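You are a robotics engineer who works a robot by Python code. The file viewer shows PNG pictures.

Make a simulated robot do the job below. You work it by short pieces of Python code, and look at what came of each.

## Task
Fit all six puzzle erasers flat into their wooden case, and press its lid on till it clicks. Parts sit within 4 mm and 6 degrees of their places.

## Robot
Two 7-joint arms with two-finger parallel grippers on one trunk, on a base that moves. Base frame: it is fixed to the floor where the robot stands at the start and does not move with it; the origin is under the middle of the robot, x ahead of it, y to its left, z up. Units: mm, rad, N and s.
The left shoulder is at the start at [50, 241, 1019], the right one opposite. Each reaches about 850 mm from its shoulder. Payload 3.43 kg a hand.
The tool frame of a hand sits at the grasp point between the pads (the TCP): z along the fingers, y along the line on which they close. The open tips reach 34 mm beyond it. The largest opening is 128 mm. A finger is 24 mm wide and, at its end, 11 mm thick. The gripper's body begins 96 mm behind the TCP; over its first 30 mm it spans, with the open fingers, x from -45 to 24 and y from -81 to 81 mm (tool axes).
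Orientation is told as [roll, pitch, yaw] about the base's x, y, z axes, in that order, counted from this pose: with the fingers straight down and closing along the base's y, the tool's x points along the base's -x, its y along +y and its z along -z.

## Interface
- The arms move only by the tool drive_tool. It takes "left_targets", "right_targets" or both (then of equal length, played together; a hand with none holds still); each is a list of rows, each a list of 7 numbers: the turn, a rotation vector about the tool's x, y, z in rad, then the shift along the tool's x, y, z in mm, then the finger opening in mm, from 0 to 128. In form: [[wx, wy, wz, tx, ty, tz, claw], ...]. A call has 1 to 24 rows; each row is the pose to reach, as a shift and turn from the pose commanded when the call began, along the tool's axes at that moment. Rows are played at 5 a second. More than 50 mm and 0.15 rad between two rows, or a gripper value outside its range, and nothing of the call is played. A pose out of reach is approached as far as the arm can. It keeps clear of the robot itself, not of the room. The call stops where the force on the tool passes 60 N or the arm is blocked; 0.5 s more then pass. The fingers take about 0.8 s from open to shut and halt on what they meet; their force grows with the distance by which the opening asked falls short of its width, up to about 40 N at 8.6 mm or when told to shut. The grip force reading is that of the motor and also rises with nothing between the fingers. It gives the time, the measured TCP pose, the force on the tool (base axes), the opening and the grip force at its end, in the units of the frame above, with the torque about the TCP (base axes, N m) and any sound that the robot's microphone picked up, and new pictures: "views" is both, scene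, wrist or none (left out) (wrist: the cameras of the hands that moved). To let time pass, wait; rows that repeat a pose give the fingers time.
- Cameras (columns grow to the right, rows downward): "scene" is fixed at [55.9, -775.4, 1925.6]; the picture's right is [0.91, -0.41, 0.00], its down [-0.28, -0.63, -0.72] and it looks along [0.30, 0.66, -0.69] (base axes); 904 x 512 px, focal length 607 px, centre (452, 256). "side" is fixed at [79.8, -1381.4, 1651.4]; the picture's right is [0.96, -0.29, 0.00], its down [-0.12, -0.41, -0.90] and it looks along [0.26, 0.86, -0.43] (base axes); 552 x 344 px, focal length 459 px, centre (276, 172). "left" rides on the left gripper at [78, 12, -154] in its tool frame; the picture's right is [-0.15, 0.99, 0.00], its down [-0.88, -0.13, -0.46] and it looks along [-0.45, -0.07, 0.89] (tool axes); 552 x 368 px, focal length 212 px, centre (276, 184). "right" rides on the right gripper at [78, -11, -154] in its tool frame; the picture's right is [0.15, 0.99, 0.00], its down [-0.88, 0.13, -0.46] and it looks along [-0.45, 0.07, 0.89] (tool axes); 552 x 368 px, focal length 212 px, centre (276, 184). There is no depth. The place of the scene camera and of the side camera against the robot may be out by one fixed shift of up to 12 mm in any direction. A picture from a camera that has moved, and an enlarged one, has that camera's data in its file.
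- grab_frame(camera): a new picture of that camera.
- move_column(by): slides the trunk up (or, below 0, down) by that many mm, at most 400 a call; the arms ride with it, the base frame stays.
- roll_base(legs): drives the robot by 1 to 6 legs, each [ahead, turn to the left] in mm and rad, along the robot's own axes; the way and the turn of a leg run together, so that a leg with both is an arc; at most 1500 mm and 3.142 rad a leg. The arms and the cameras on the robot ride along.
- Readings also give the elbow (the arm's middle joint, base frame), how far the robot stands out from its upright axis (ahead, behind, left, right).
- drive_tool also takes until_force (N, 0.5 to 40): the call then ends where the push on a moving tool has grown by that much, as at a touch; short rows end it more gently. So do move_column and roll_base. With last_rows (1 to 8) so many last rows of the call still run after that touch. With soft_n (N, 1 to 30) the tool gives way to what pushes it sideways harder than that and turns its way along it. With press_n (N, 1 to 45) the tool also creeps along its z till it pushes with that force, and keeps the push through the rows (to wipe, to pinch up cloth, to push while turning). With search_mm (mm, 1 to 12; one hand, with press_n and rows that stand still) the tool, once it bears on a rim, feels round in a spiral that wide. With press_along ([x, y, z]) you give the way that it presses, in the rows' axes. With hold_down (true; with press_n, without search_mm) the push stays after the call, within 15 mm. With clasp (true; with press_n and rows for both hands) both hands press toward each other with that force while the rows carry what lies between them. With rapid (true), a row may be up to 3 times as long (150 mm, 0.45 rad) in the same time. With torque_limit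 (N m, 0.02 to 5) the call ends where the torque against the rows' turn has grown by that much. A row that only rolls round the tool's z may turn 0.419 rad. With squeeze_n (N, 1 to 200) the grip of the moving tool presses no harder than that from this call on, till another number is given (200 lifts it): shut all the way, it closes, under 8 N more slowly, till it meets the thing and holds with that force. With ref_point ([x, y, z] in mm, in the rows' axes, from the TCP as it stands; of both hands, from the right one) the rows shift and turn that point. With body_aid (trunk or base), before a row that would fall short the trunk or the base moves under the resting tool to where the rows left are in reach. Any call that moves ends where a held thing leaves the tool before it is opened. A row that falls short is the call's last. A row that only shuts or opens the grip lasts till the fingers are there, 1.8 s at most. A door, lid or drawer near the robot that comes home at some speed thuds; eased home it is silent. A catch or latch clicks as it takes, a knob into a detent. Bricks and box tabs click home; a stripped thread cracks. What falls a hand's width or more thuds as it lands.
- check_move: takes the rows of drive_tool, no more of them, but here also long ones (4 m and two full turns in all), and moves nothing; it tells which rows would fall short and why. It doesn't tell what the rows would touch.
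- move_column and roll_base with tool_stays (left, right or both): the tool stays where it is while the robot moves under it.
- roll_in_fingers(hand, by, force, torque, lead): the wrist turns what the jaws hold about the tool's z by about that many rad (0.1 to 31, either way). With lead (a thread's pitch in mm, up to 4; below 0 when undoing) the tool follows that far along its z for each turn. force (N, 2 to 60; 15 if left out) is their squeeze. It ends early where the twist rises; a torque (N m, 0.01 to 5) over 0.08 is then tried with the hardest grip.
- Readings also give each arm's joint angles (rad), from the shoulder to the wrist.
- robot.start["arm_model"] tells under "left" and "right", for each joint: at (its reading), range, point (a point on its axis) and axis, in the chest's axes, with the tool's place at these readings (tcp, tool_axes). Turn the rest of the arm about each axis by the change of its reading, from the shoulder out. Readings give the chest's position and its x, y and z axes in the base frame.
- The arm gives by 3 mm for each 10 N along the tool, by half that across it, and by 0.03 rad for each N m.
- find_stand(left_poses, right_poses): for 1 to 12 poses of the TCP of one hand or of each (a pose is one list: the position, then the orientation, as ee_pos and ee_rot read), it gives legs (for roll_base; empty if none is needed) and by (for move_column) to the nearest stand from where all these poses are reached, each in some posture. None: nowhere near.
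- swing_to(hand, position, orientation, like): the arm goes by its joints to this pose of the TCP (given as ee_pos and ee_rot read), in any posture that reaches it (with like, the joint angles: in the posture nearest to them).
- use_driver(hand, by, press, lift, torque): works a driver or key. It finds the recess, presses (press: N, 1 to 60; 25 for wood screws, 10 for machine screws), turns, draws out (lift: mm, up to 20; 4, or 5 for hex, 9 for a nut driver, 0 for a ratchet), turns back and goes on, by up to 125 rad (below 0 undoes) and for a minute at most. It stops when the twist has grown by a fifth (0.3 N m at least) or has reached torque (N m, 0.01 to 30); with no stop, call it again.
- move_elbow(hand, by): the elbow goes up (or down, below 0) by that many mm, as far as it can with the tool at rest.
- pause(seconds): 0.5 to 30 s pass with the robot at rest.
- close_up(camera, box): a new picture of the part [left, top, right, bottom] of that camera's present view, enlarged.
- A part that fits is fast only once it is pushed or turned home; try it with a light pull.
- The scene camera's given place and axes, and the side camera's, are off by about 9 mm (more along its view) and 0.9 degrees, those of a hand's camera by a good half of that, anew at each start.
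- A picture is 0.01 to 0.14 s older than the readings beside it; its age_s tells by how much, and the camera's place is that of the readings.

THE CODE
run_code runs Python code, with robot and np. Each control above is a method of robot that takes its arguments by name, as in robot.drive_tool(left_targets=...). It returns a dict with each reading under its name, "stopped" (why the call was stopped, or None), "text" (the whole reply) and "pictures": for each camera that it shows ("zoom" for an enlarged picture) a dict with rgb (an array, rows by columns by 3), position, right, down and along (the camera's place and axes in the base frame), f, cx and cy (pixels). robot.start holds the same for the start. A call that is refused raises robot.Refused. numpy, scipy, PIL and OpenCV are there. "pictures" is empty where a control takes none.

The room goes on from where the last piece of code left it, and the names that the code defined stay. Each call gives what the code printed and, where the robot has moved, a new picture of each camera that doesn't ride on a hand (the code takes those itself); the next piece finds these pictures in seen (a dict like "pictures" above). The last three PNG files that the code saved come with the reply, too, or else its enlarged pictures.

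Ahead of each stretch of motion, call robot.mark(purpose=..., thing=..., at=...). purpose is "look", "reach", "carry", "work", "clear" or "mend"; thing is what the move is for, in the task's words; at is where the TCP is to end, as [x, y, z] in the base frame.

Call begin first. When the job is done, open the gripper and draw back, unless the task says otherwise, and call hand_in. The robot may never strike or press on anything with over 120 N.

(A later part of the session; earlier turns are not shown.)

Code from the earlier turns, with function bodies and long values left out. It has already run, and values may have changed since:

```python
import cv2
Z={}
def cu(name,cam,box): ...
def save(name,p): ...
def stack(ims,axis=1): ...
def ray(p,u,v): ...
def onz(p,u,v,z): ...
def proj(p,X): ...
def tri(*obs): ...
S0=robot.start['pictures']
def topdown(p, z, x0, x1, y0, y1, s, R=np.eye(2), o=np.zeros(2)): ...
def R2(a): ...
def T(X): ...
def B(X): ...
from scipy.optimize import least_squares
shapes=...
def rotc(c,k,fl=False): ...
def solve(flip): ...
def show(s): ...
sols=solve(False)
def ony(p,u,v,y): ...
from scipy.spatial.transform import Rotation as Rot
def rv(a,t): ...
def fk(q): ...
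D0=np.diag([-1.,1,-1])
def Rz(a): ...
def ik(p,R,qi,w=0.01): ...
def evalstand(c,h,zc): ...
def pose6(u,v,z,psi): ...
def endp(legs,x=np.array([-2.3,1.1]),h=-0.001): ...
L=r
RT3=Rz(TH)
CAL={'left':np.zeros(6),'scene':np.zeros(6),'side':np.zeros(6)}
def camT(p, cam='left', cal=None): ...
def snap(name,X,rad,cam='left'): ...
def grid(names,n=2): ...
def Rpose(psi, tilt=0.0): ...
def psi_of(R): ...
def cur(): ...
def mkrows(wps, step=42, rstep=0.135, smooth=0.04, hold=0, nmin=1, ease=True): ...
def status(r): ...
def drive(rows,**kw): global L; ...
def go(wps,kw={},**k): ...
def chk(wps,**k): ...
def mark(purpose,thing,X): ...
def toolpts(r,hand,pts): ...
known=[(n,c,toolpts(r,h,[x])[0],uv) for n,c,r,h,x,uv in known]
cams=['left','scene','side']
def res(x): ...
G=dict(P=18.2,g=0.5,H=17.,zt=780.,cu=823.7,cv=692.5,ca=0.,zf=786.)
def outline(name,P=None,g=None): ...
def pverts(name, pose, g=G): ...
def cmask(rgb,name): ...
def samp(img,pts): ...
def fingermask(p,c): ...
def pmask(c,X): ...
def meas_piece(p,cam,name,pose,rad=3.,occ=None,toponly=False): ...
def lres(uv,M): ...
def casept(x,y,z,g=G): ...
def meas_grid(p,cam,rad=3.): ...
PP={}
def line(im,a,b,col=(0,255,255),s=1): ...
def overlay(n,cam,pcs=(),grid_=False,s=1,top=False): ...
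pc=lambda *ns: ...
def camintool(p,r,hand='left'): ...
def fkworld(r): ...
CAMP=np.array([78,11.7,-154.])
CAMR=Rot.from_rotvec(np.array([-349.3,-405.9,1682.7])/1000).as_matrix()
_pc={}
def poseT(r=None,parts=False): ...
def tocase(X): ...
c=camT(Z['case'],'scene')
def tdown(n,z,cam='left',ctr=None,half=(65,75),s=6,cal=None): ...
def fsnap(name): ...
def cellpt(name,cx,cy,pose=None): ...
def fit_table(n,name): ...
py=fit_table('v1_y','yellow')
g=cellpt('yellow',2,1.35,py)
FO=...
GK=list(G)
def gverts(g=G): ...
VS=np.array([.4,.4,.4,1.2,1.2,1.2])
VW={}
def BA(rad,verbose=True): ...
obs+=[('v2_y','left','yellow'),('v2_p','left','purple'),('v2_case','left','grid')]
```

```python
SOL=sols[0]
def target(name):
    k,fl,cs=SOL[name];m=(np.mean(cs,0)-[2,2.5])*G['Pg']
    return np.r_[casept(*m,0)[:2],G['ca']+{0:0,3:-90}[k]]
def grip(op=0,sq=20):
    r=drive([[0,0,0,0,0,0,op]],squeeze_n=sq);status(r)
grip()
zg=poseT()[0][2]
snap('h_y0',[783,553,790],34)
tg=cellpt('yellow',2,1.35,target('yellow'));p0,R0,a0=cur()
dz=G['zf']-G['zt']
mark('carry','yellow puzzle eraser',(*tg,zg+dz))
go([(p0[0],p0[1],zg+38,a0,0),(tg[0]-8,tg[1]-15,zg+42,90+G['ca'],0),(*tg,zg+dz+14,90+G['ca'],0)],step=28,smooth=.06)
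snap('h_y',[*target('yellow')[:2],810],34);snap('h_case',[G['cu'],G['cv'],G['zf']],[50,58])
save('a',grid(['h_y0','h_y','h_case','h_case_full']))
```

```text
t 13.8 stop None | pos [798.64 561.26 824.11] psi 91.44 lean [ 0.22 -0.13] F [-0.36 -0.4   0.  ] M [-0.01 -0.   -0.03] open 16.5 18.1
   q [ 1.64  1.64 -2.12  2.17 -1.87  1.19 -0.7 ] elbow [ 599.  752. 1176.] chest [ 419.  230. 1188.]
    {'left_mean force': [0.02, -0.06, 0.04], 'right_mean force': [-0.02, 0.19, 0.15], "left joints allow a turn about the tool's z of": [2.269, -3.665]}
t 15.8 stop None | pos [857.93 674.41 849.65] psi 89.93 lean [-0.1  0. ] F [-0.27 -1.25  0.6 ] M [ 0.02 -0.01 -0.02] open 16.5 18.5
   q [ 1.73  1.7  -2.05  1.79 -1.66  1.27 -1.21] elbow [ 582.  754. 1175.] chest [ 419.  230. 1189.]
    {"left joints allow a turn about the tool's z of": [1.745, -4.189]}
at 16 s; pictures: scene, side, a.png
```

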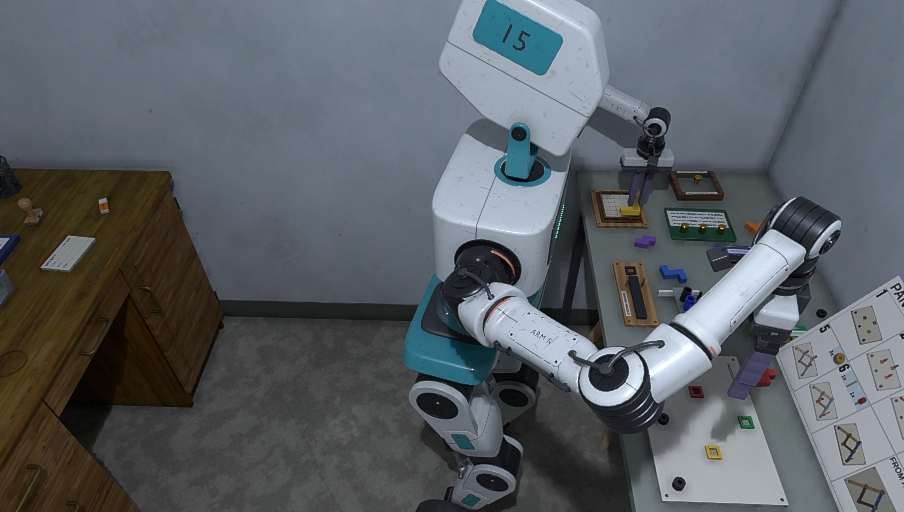

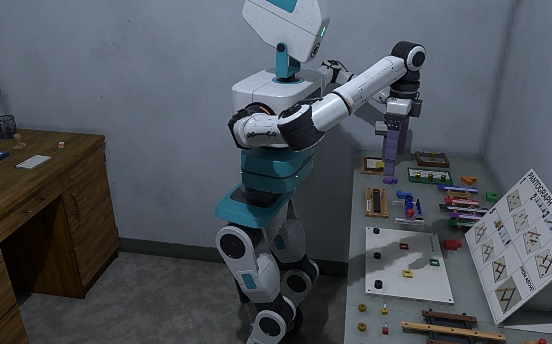

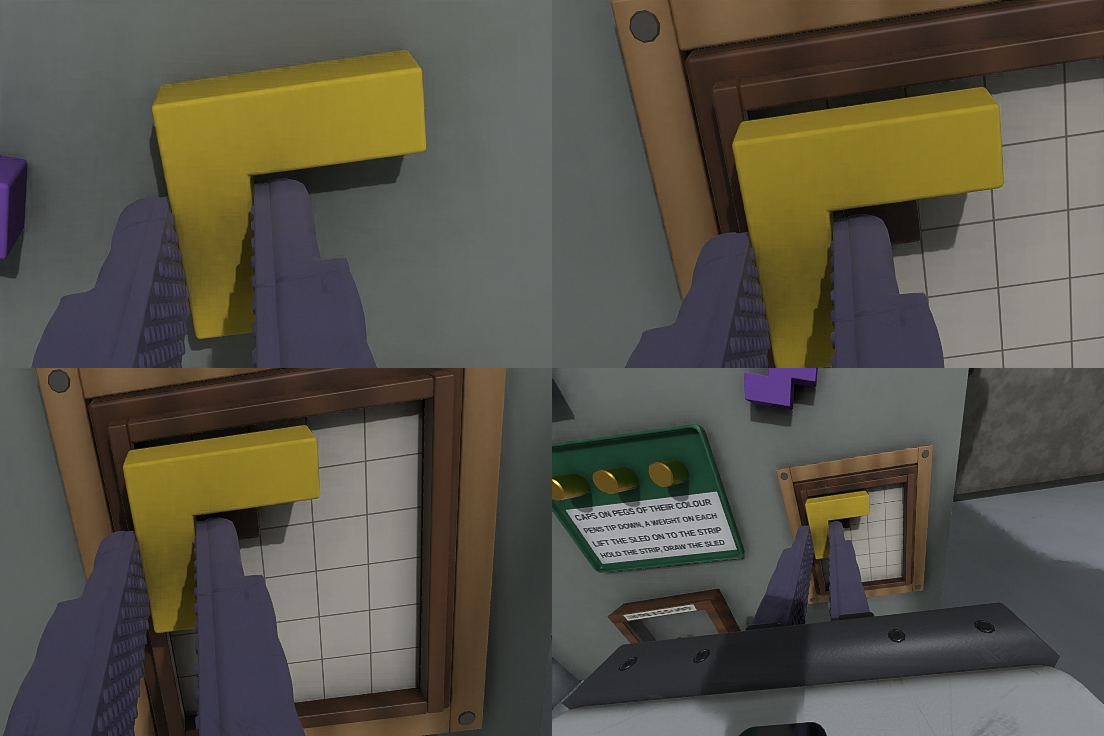

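```python
import contextlib
@contextlib.contextmanager
def withcal(cam,d):
    k0=CAL[cam].copy();CAL[cam]=k0+d
    try: yield
    finally: CAL[cam]=k0
def fit_view(ns,cam='left',rads=(3,1)):
    d=np.zeros(6)
    for rad in rads:
        with withcal(cam,d): Ms=[meas_grid(Z[n],cam,rad) for n in ns]
        f=lambda x:np.concatenate([lres(proj(camT(Z[n],cam,CAL[cam]+x),gverts()),M)/.1 for n,M in zip(ns,Ms)]+[x/(VS if cam=='left' else 5)])
        s_=least_squares(f,d,loss='soft_l1');d=s_.x
    print('view',d,sum(map(len,Ms)),'rms %.3f'%(.1*np.sqrt(np.mean(s_.fun[:-6]**2))));return d
def fit_held(ns,name,pose,d,cam='left',sz=.4,st=1.,rads=(4,2,1)):
    pose=np.r_[pose,0,0][:6];z0=pose[3]
    with withcal(cam,d):
        for rad in rads:
            Ms=[meas_piece(Z[n],cam,name,pose,rad) for n in ns];cs=[camT(Z[n],cam) for n in ns]
            s_=least_squares(lambda x:np.concatenate([lres(proj(c,pverts(name,x)),M)/1. for c,M in zip(cs,Ms)]+[[(x[3]-z0)/sz,x[4]/st,x[5]/st]]),pose);pose=s_.x
    print(name,pose,sum(map(len,Ms)),'rms %.2f'%np.sqrt(np.mean(s_.fun[:-3]**2)),'err',pose[:3]-target(name),'above floor %.1f'%(pose[3]-G['zf']));return pose
d=fit_view(['h_y','h_case'])
zb=G['zt']+poseT()[0][2]-823.65
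fit_held(['h_y0'],'yellow',[*PP['yellow'],G['zt']],np.zeros(6))
ph=fit_held(['h_y','h_case'],'yellow',[*target('yellow'),zb],d)
fit_held(['h_y','h_case'],'yellow',[*target('yellow'),zb],d,sz=.05,st=.05)
snap('sc_h',[835,685,800],45,'scene');snap('sd_h',[835,685,800],45,'side')
ds=fit_view(['sc_h'],'scene');fit_held(['sc_h'],'yellow',ph,ds,'scene',sz=.05,st=.5)
with withcal('left',d): save('a',overlay('h_y','left',[('yellow',ph)],True,2))
save('b',grid(['sc_h','sd_h'],1))
```

```text
view [-1.33 -0.38 -0.1   2.78  1.46 -3.21] 203 rms 0.096
yellow [788.55 547.59   1.15 780.27  -0.2   -0.  ] 82 rms 0.08 err [ -57.66 -112.37    1.28] above floor -11.4
yellow [847.78 659.97  -0.39 806.27  -0.43   0.1 ] 159 rms 0.10 err [ 1.57  0.02 -0.26] above floor 14.6
yellow [847.8  659.91  -0.5  806.19  -0.     0.  ] 159 rms 0.12 err [ 1.59 -0.05 -0.38] above floor 14.5
view [-1.77 -1.45 -1.15 -0.82  0.76  0.22] 160 rms 0.075
yellow [847.4  659.54  -0.3  806.27  -0.15   0.22] 101 rms 0.11 err [ 1.19 -0.42 -0.17] above floor 14.6
at 16 s; pictures: a.png, b.png
```

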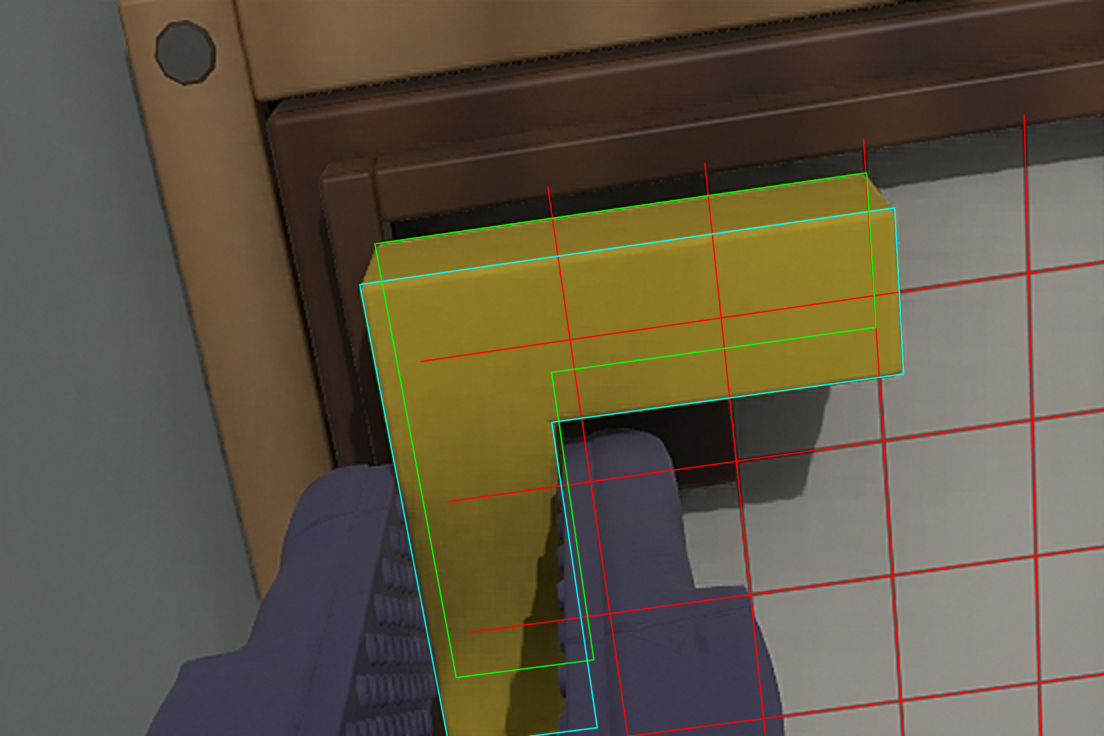

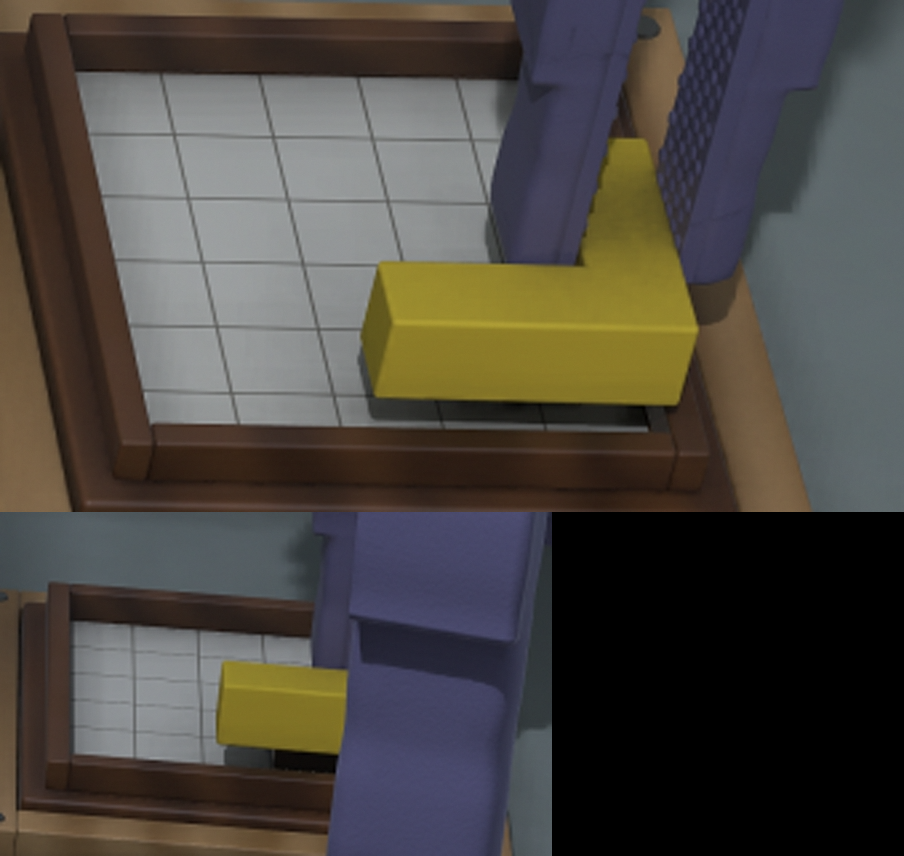

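```python
Z['v3_a']=Z['h_y'];Z['v3_b']=Z['h_case'];obs+=[('v3_a','left','grid'),('v3_b','left','grid')]
BA(2)
d=fit_view(['h_y','h_case']);zb=G['zt']+poseT()[0][2]-823.65
ph=fit_held(['h_y','h_case'],'yellow',[*target('yellow'),zb],d)
def insert(name,ph,bias=(0,0),down=None,f=4,first=3.,n=5):
    p0,R0,a0=cur();t=target(name);da=t[2]-ph[2]
    xy=t[:2]+bias+R2(np.radians(da))@(p0[:2]-ph[:2]);down=ph[3]-G['zf'] if down is None else down
    def row(k,z): return [*map(float,R0.T@[0,0,np.radians(da)*k]),*map(float,R0.T@np.r_[(xy-p0[:2])*k,-z]),0.]
    rows=[row(1,first*.5),row(1,first)]+[row(1,z) for z in np.linspace(first,down,n+1)[1:]]
    print('shift',xy-p0[:2],da,down);r=drive(rows,until_force=f);status(r);print('went down',p0[2]-poseT()[0][2])
e=ph[:3]-target('yellow')
if abs(e[0]-1.4)<.5 and abs(e[1])<.6:
    insert('yellow',ph,bias=(.15,0))
    snap('h_y',[*target('yellow')[:2],800],34);snap('h_case',[G['cu'],G['cv'],G['zf']],[50,58]);snap('sc_h',[835,685,800],45,'scene')
    d=fit_view(['h_y','h_case']);ph=fit_held(['h_y','h_case'],'yellow',[*target('yellow'),G['zt']+poseT()[0][2]-823.65],d)
    save('a',stack([grid(['h_y','h_case']),Z['sc_h']['rgb']],0))
```

```text
[[  6.     0.15   6.     3.95  -0.39   1.06]
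 [  6.4   -1.84  -4.43 -14.84  -7.03   6.61]
 [ -0.44   3.4   10.95  -8.46   2.48  -1.11]] sd [0.18 0.24 0.54 1.02 0.88 1.04]
{'P': (18.06, 0.03), 'g': (0.6, 0.03), 'H': (17.08, 0.08), 'zt': (780.24, 0.68), 'cu': (820.69, 0.38), 'cv': (694.47, 0.43), 'ca': (-0.11, 0.07), 'zf': (791.74, 0.68), 'Pg': (18.04, 0.02), 'fa': (11.95, 0.13), 'fb': (0.91, 0.14)}
{'blue': array([919.4 , 430.2 ,   8.32]), 'green': array([1246.86,  481.15,   -8.67]), 'red': array([1044.99,  119.77,    2.58]), 'orange': array([1190.28,  613.76,   29.14]), 'yellow': array([786.69, 546.76,   1.36]), 'purple': array([870.24, 549.9 , -16.25])}
{'v0': array([ 0.39, -0.31, -0.03, -1.7 ,  0.59, -0.35]), 'v1': array([ 0.31, -0.14, -0.1 ,  1.22, -0.21,  0.21]), 'v2': array([-0.07,  0.18, -0.03,  0.06, -0.56,  1.24]), 'v3': array([-0.74, -0.37, -0.06,  1.85,  0.23, -2.96])}
[('case', 'grid', 209, 0.07), ('v0_case', 'grid', 173, 0.03), ('v1_case', 'grid', 215, 0.04), ('v1_case2', 'grid', 130, 0.02), ('yp', 'yellow', 123, 0.18), ('yp', 'purple', 120, 0.3), ('blue', 'blue', 127, 0.14), ('red', 'red', 110, 0.09), ('green', 'green', 116, 0.13), ('orange', 'orange', 121, 0.13), ('v0_yp', 'yellow', 217, 0.33), ('v0_yp', 'purple', 164, 0.33), ('v0_blue', 'blue', 137, 0.15), ('v0_or', 'orange', 130, 0.39), ('v0_red', 'red', 109, 0.07), ('v1_y', 'yellow', 156, 0.17), ('v1_p', 'purple', 106, 0.16), ('v1_b', 'blue', 153, 0.1), ('v1_o', 'orange', 95, 0.18), ('v2_y', 'yellow', 128, 0.19), ('v2_p', 'purple', 105, 0.14), ('v2_case', 'grid', 29, 0.01), ('v3_a', 'grid', 80, 0.09), ('v3_b', 'grid', 125, 0.08)]
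view [-1.   -0.33  0.05  2.12  1.42 -2.69] 203 rms 0.096
yellow [847.48 660.2   -0.38 806.28  -0.41   0.07] 157 rms 0.10 err [ 1.59  0.05 -0.27] above floor 14.5
shift [-1.51 -0.  ] 0.27166842956056747 14.539442860445547
t 17.5 stop None | pos [856.42 674.3  835.97] psi 90.03 lean [-0.08  0.02] F [ 0.09 -0.85  0.4 ] M [-0.03 -0.03 -0.01] open 16.5 18.8
   q [ 1.71  1.69 -2.07  1.78 -1.67  1.22 -1.21] elbow [ 587.  752. 1173.] chest [ 419.  230. 1189.]
    {"left joints allow a turn about the tool's z of": [1.745, -4.189]}
went down 13.681879885884086
view [ 0.44 -0.47 -0.15  0.1   1.57 -1.34] 191 rms 0.025
yellow [845.59 660.63  -0.46 792.28   2.08   0.15] 153 rms 0.42 err [-0.3   0.48 -0.35] above floor 0.5
at 17 s; pictures: scene, side, a.png
```

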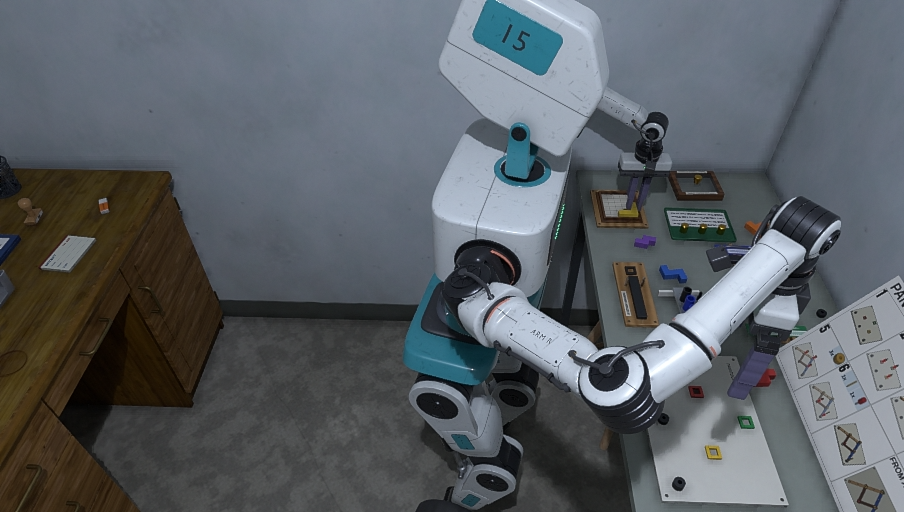

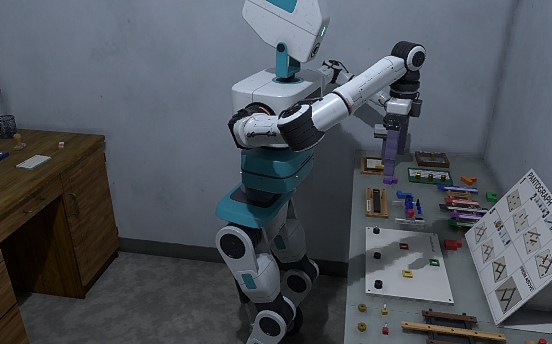

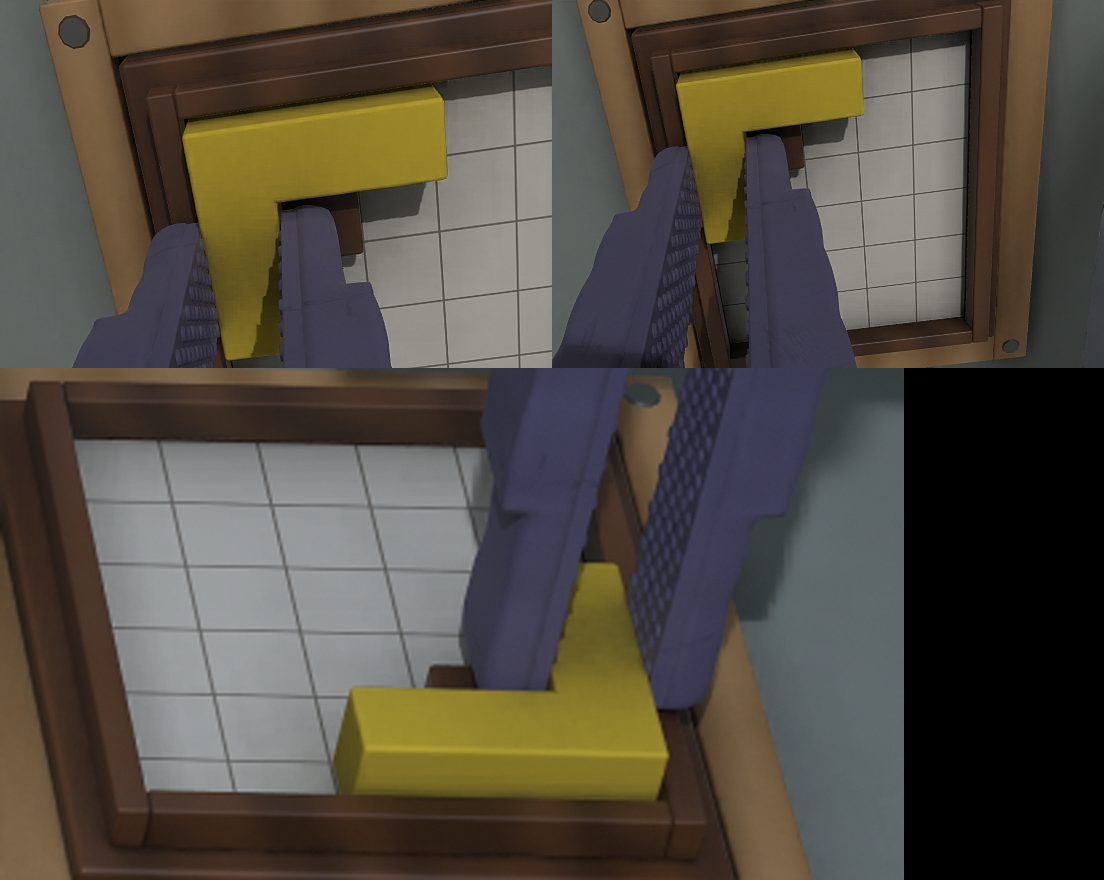

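```python
def release(op):
    r=drive([[0,0,0,0,0,0,op]])
p0,R0,a0=cur()
mark('clear','yellow puzzle eraser',p0+[0,0,30])
release(28)
pp=PP['purple'];ZG=824.2
mark('reach','purple puzzle eraser',(*pp[:2],ZG))
psi=180+pp[2]
go([(p0[0],p0[1],p0[2]+28,a0,30),(p0[0],p0[1]-15,p0[2]+42,a0+8,45),(pp[0],pp[1]+5,ZG+45,psi-3,52),(*pp[:2],ZG+22,psi,52),(*pp[:2],ZG,psi,52)],step=22,smooth=.025)
snap('v4_p',[*pp[:2],790],34);pq=fit_table('v4_p','purple')
p0,R0,a0=cur();print('offset',p0[:2]-pq[:2],a0-180-pq[2])
snap('sc_h',[825,685,800],50,'scene')
save('a',grid(['v4_p','sc_h'],1))
```

```text
t 21.5 stop None | pos [869.7  550.19 825.14] psi 163.71 lean [-0.36  0.08] F [-0.27  0.76 -0.3 ] M [-0.02  0.04  0.01] open 52.1 0.0
   q [ 1.66  1.43 -2.1   1.93 -1.72  1.15  0.5 ] elbow [ 661.  730. 1184.] chest [ 419.  228. 1190.]
    {"left joints allow a turn about the tool's z of": [3.491, -2.443]}
purple [870.2  550.02 -16.13] 131 rms 0.25
offset [-0.51  0.17] -0.15945818022613878
at 21 s; pictures: scene, side, a.png
```

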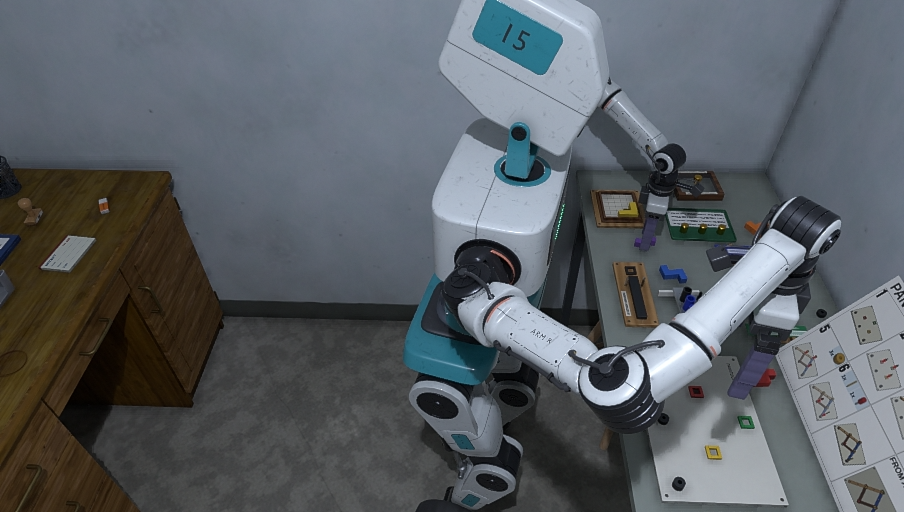

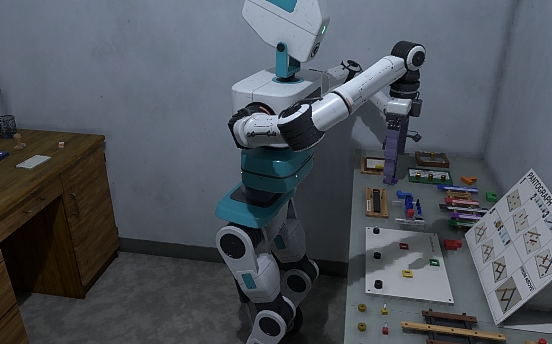

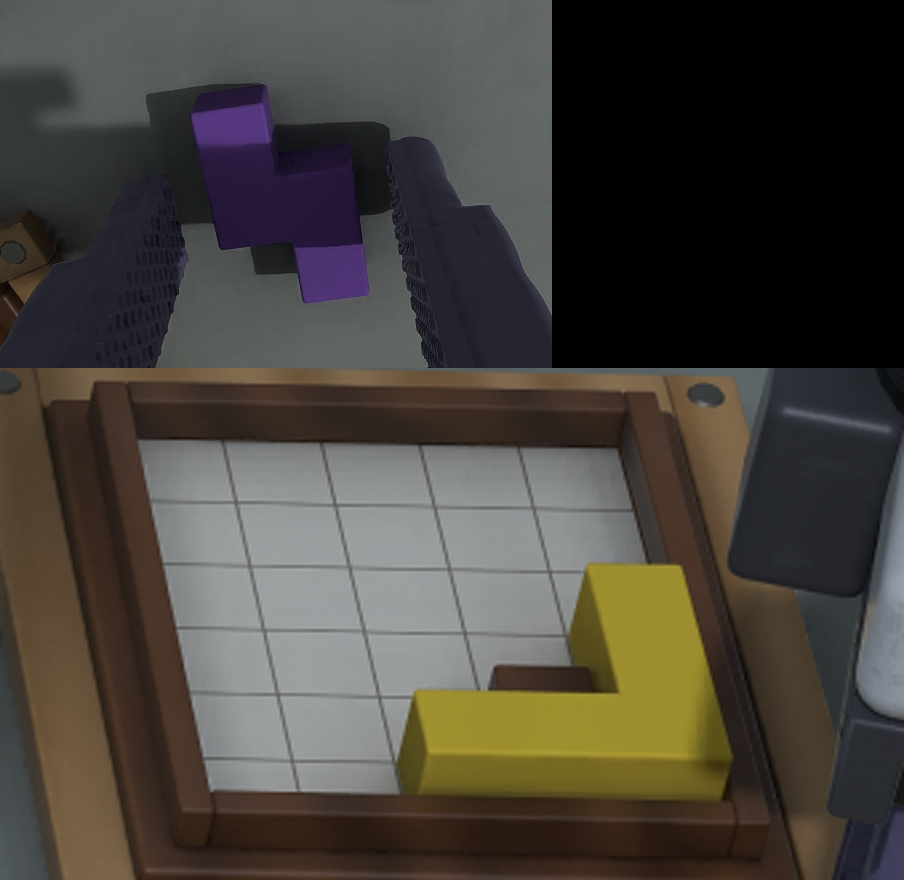

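```python
snap('v4_p',[*pp[:2],790],34);snap('v4_case',[G['cu'],G['cv'],G['zf']],[50,58]);snap('v4_b',[*PP['blue'][:2],790],34)
obs+=[('v4_p','left','purple'),('v4_case','left','grid'),('v4_b','left','blue')];obs.remove(('v3_a','left','grid'))
z1=poseT()[0][2]
r=drive([[0,0,0,-4,0,.5,44],[0,0,0,-4,0,.5,0]],squeeze_n=20);status(r)
zg=(poseT()[0][2]+z1-.5)/2;p0,R0,a0=cur()
def tcp_for(name,pose,p0,a0):
    t=target(name);da=t[2]-pose[2];return t[:2]+R2(np.radians(da))@(p0[:2]-pose[:2]),a0+da
if 32<L['left_opening']<36.5 and L['left_grasp_force']>10:
    tg,at=tcp_for('purple',pq,p0,a0);dz=G['zf']-G['zt']
    mark('carry','purple puzzle eraser',(*tg,zg+dz))
    go([(p0[0],p0[1],zg+48,a0,0),(tg[0]+5,tg[1]-8,zg+50,at,0),(*tg,zg+dz+22,at,0)],step=28,smooth=.05)
```

```text
t 22.9 stop None | pos [866.49 551.49 824.85] psi 163.69 lean [-0.34  0.1 ] F [ 0.72  0.58 -0.2 ] M [-0.   -0.04 -0.01] open 34.7 19.4
   q [ 1.66  1.44 -2.1   1.94 -1.73  1.15  0.5 ] elbow [ 659.  730. 1184.] chest [ 419.  228. 1190.]
    {"left joints allow a turn about the tool's z of": [3.491, -2.443]}
t 24.9 stop None | pos [797.21 657.39 858.8 ] psi 179.84 lean [0.18 0.01] F [-0.09  0.18  0.3 ] M [ 0.01  0.03 -0.03] open 34.7 19.1
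   q [ 1.75  1.89 -2.03  2.04 -1.76  1.34  0.43] elbow [ 526.  760. 1164.] chest [ 419.  228. 1190.]
    {"left joints allow a turn about the tool's z of": [3.316, -2.618]}
at 25 s; pictures: scene, side, 127_zoom.png, 129_zoom.png, 131_zoom.png
```

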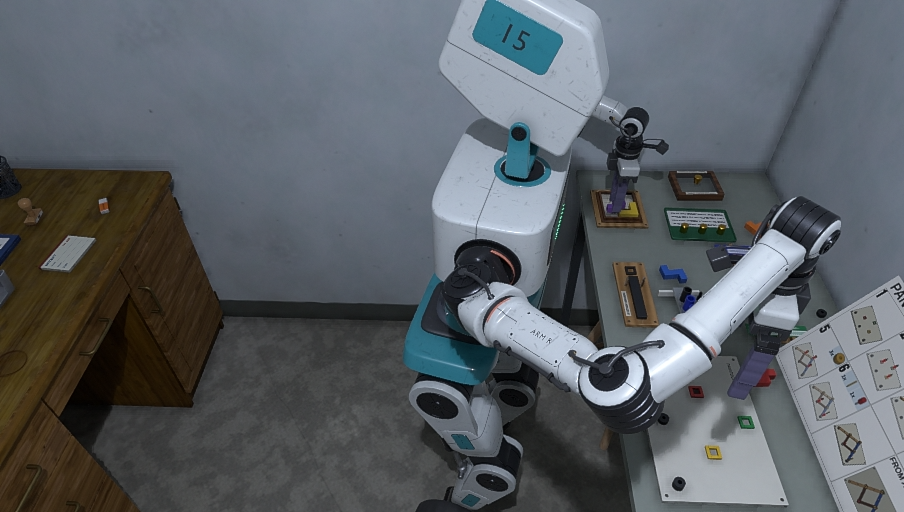

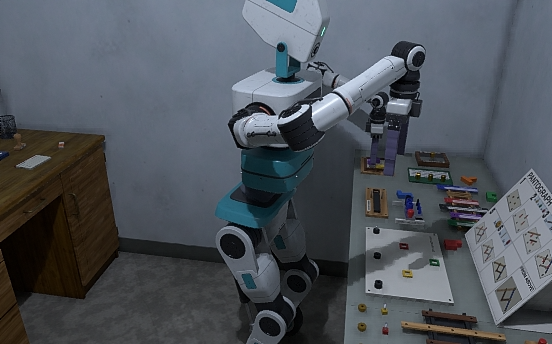

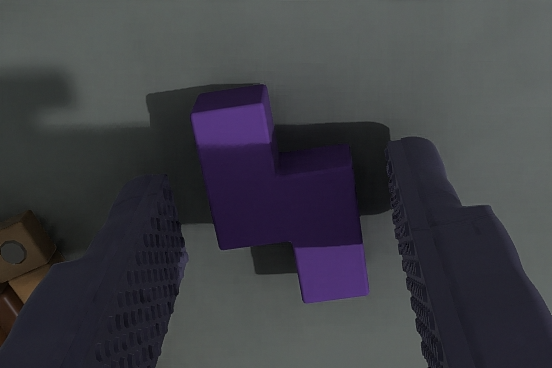

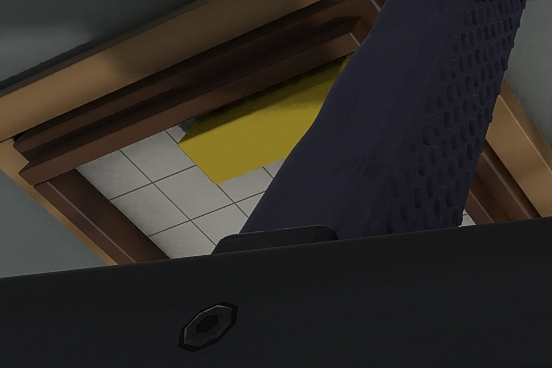

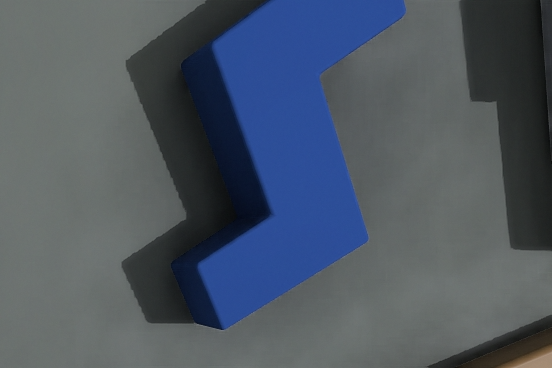

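```python
def hover(name,tag,scene=True):
    zb=G['zt']+poseT()[0][2]-zg
    snap(tag+'_h',[*target(name)[:2],zb+10],36);snap(tag+'_case',[G['cu'],G['cv'],G['zf']+5],[50,58])
    d=fit_view([tag+'_h',tag+'_case']);ph=fit_held([tag+'_h',tag+'_case'],name,[*target(name),zb],d)
    with withcal('left',d): save('a',stack([overlay(tag+'_h','left',[(name,ph)],False,2),grid([tag+'_case',tag+'_case_full'])],0))
    snap('sc_h',[G['cu'],G['cv'],805],52,'scene');snap('sd_h',[G['cu'],G['cv'],805],52,'side');save('b',grid(['sc_h','sd_h'],1))
    if scene:
        ds=fit_view(['sc_h'],'scene');fit_held(['sc_h'],name,ph,ds,'scene',sz=.05,st=.5)
    return ph,d
snap('v5_case',[G['cu'],G['cv'],G['zf']+5],[50,58]);obs+=[('v5_case','left','grid')]
BA(2.5,False);BA(1.2)
ph,d=hover('purple','v5')
```

```text
[[  5.97   0.03   5.9    3.38  -0.2    0.82]
 [  6.72  -1.65  -4.1  -14.6   -7.17   6.48]
 [ -0.44   3.4   10.95  -8.46   2.48  -1.11]] sd [0.17 0.21 0.47 0.85 0.81 0.99]
{'P': (18.04, 0.03), 'g': (0.59, 0.03), 'H': (17.11, 0.08), 'zt': (780.53, 0.55), 'cu': (820.57, 0.29), 'cv': (694.45, 0.3), 'ca': (-0.1, 0.06), 'zf': (792.11, 0.55), 'Pg': (18.04, 0.02), 'fa': (11.96, 0.12), 'fb': (0.92, 0.12)}
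{'blue': array([919.29, 430.28,   8.25]), 'green': array([1246.64,  481.3 ,   -8.65]), 'red': array([1044.88,  119.96,    2.59]), 'orange': array([1190.06,  613.86,   29.15]), 'yellow': array([786.59, 546.79,   1.39]), 'purple': array([870.15, 549.96, -16.26])}
{'v0': array([ 0.44, -0.24, -0.12, -1.17,  0.52, -0.24]), 'v1': array([ 0.38,  0.03, -0.21,  1.47, -0.24,  0.35]), 'v2': array([ 0.01,  0.3 , -0.15, -0.14, -0.59,  1.23]), 'v3': array([-0.59, -0.5 , -0.1 ,  0.95,  0.23, -2.34]), 'v4': array([ 0.02,  0.01,  0.7 ,  0.08,  0.02, -0.02]), 'v5': array([ 0.14, -0.4 , -0.14,  0.3 ,  0.86, -0.48])}
[('case', 'grid', 209, 0.07), ('v0_case', 'grid', 173, 0.03), ('v1_case', 'grid', 215, 0.04), ('v1_case2', 'grid', 130, 0.02), ('yp', 'yellow', 123, 0.17), ('yp', 'purple', 117, 0.28), ('blue', 'blue', 128, 0.12), ('red', 'red', 110, 0.08), ('green', 'green', 116, 0.13), ('orange', 'orange', 122, 0.12), ('v0_yp', 'yellow', 174, 0.21), ('v0_yp', 'purple', 159, 0.34), ('v0_blue', 'blue', 137, 0.15), ('v0_or', 'orange', 133, 0.39), ('v0_red', 'red', 109, 0.06), ('v1_y', 'yellow', 156, 0.17), ('v1_p', 'purple', 106, 0.18), ('v1_b', 'blue', 153, 0.1), ('v1_o', 'orange', 93, 0.18), ('v2_y', 'yellow', 129, 0.2), ('v2_p', 'purple', 107, 0.14), ('v2_case', 'grid', 29, 0.02), ('v3_b', 'grid', 127, 0.07), ('v4_p', 'purple', 134, 0.23), ('v4_case', 'grid', 41, 0.04), ('v4_b', 'blue', 138, 0.16), ('v5_case', 'grid', 124, 0.03)]
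view [-0.04 -0.48 -0.24 -0.08  1.8  -0.41] 206 rms 0.027
purple [801.96 657.73  -0.13 814.6    0.05  -0.42] 147 rms 0.21 err [-0.51 -0.67 -0.03] above floor 22.5
view [ 1.   -0.02 -0.86 -0.78 -0.21 -2.72] 61 rms 0.065
purple [802.09 657.84  -0.24 814.6    0.07  -0.01] 72 rms 0.19 err [-0.37 -0.56 -0.14] above floor 22.5
at 25 s; pictures: a.png, b.png
```

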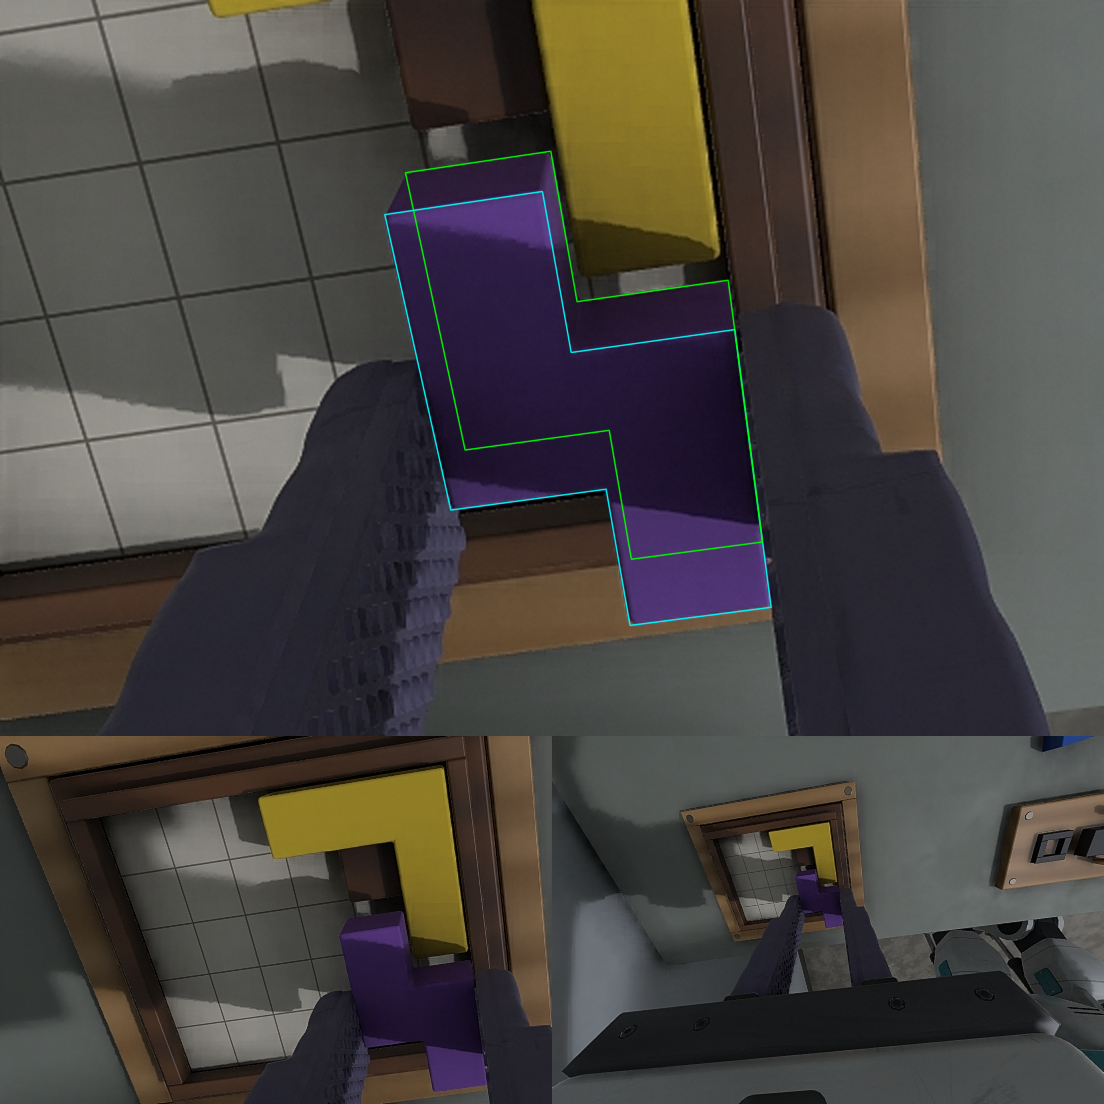

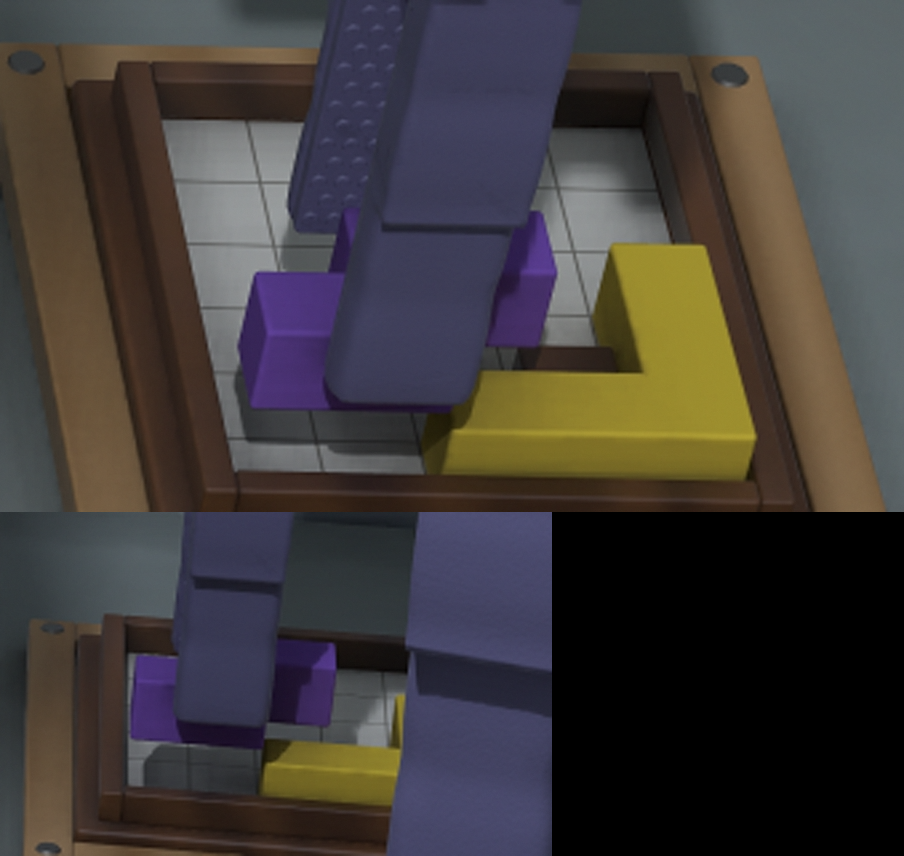

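```python
INC={}
def fit_placed(n,name,d,held=None,cam='left'):
    pose=target(name).copy()
    with withcal(cam,d):
        c=camT(Z[n],cam);occ=np.zeros(c['rgb'].shape[:2],np.uint8)
        if held: occ|=cv2.dilate(pmask(c,pverts(*held)),np.ones((7,7),np.uint8))
        for rad in(2,1):
            M=meas_piece(Z[n],cam,name,[*pose,G['zf']],rad,occ,toponly=True)
            s_=least_squares(lambda x:np.r_[lres(proj(c,pverts(name,[*x,G['zf']])),M),(x-target(name))*.05],pose,loss='soft_l1',f_scale=.2);pose=s_.x
    print('placed',name,'err',pose-target(name),len(M),'rms %.2f'%np.sqrt(np.mean(s_.fun**2)));return pose
INC['yellow']=fit_placed('v5_case','yellow',d,('purple',ph))
fit_placed('sc_h','yellow',fit_view(['sc_h'],'scene'),('purple',ph),'scene')
ey=INC['yellow']-target('yellow')
if np.abs(ey[:2]).max()<.5:
    insert('purple',ph,n=6)
    snap('h_case',[G['cu'],G['cv'],G['zf']],[50,58]);snap('sc_h',[G['cu'],G['cv'],805],52,'scene');save('a',grid(['h_case','sc_h'],1))
```

```text
placed yellow err [-0.52 -0.08  0.15] 87 rms 0.18
view [ 1.   -0.02 -0.86 -0.78 -0.21 -2.72] 61 rms 0.065
placed yellow err [-0.27  0.64 -0.02] 47 rms 0.06
at 25 s; pictures: none, as the robot has not moved
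```

```python
insert('purple',ph,bias=(-.2,-.05),n=6)
snap('h_case',[G['cu'],G['cv'],G['zf']],[50,58]);snap('sc_h',[G['cu'],G['cv'],805],52,'scene');save('a',grid(['h_case','sc_h'],1))
cu('legs','side',[190,120,400,344]);save('b',Z['legs'])
c=camT(Z['v5_case_full'])
print('table edge',onz(c,300,212,780),onz(c,500,184,780),'left edge',onz(c,105,218,780),onz(c,20,95,780))
for uv in[(577,171),(633,511),(766,172),(830,292)]: print(onz(camT(S0['scene'],'scene'),*uv,780.5))
```

```text
shift [0.31 0.62] 0.02987329757779504 22.49335746469319
t 26.3 stop stopped in row 5 (left hand): the force on the tool changed by as much as was asked; the commanded pose now lies on the row's line, as far along as the tool got | pos [798.17 658.32 853.34] psi 179.86 lean [0.16 0.07] F [-0.22  0.67  0.6 ] M [-0.03  0.01  0.  ] open 34.7 19.6
   q [ 1.74  1.88 -2.04  2.03 -1.76  1.32  0.43] elbow [ 527.  761. 1168.] chest [ 419.  228. 1190.]
    {"left joints allow a turn about the tool's z of": [3.316, -2.618], 'stopped in row 5 (left hand)': "the force on the tool changed by as much as was asked; the commanded pose now lies on the row's line, as far along as the tool got"}
went down 5.466295612057024
table edge [712.78 633.75 780.  ] [717.71 392.77 780.  ] left edge [741.08 888.27 780.  ] [893.51 895.6  780.  ]
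[721.42 877.69 780.5 ]
[ 713.78 -183.42  780.5 ]
[1305.41  888.1   780.5 ]
[1302.9   388.38  780.5 ]
at 26 s; pictures: scene, side, a.png, b.png
```

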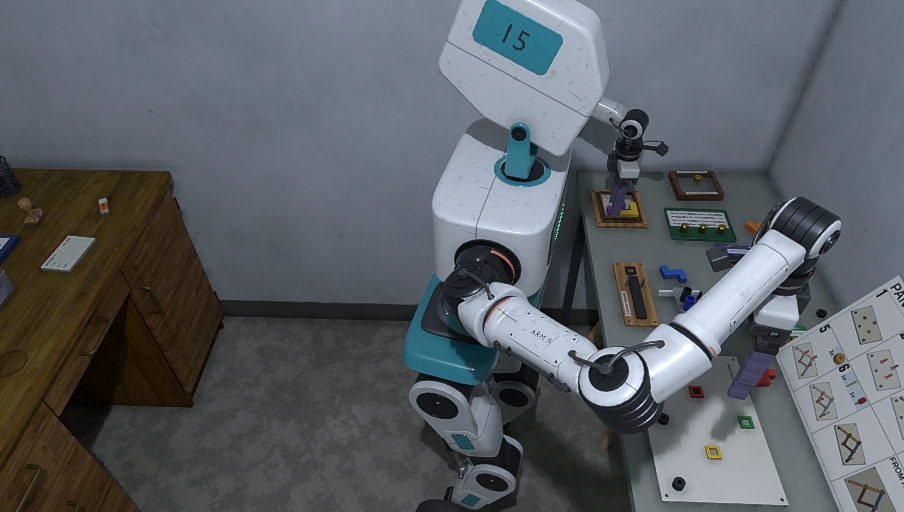

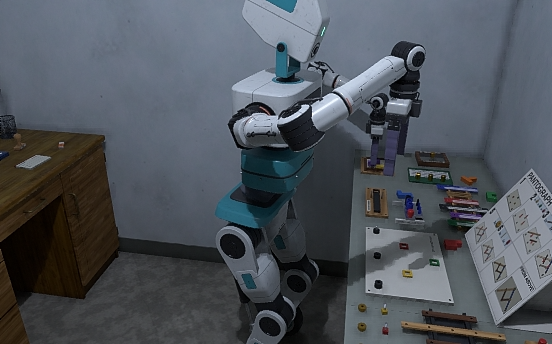

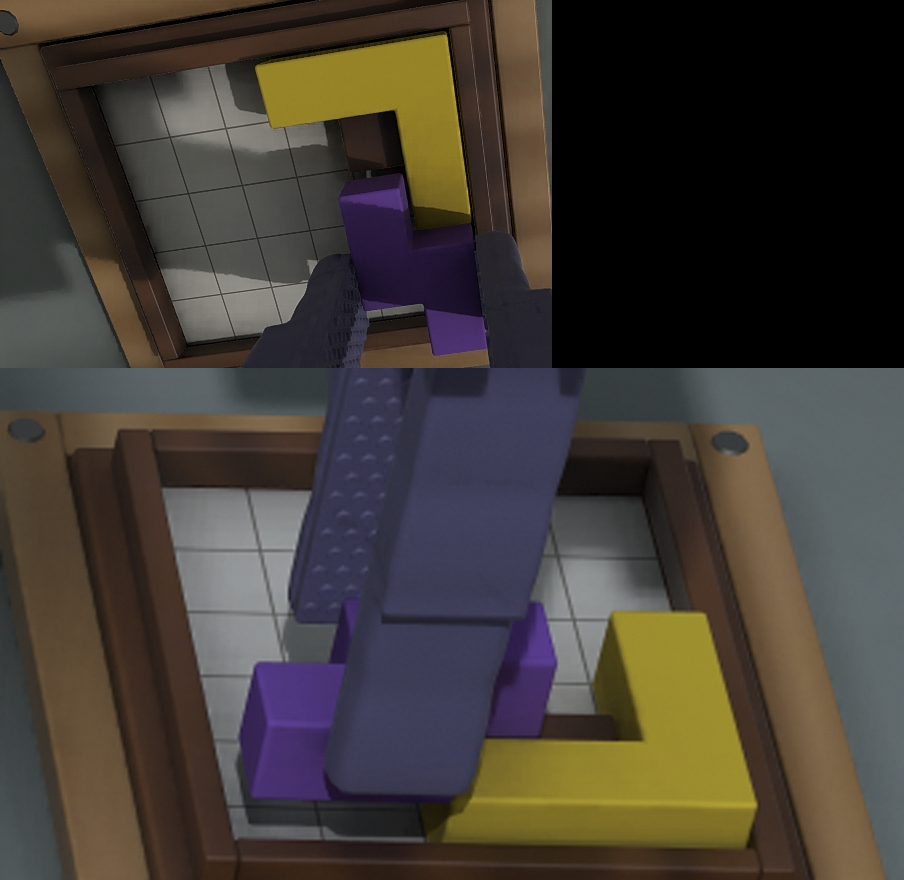

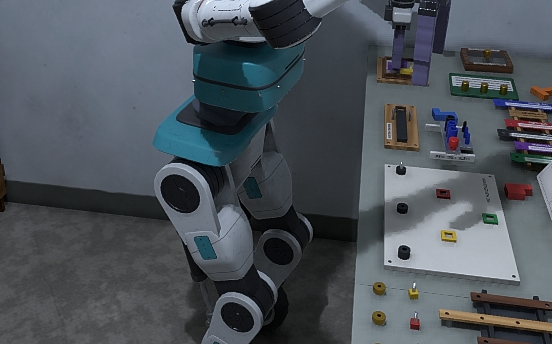

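```python
ph,d=hover('purple','v6')
INC['yellow']=fit_placed('v6_case','yellow',d,('purple',ph))
fit_placed('v6_h','yellow',d,('purple',ph))
X=casept(-9,-42,809)
snap('j1',X,14);snap('j2',casept(-9,-52,809),14,'scene');snap('j3',casept(-9,-52,809),14,'side')
save('b',stack([grid(['j1','j3']),Z['j2']['rgb']],0))
with withcal('left',d): save('a',overlay('v6_h','left',[('purple',ph),('yellow',[*INC['yellow'],G['zf']])],False,2))
```

```text
view [ 0.03 -1.29 -0.42  0.38  0.91 -0.63] 198 rms 0.026
purple [803.36 658.58   0.01 809.     1.09   0.27] 139 rms 0.39 err [0.9  0.18 0.11] above floor 16.9
view [ 1.54  0.46 -1.27 -0.46 -0.59 -2.47] 56 rms 0.070
purple [803.18 658.24  -0.15 809.     0.03   0.04] 72 rms 0.14 err [ 0.72 -0.15 -0.05] above floor 16.9
placed yellow err [-0.43 -0.04  0.24] 83 rms 0.14
placed yellow err [-0.18  0.14  0.78] 35 rms 0.14
at 26 s; pictures: b.png, a.png
```

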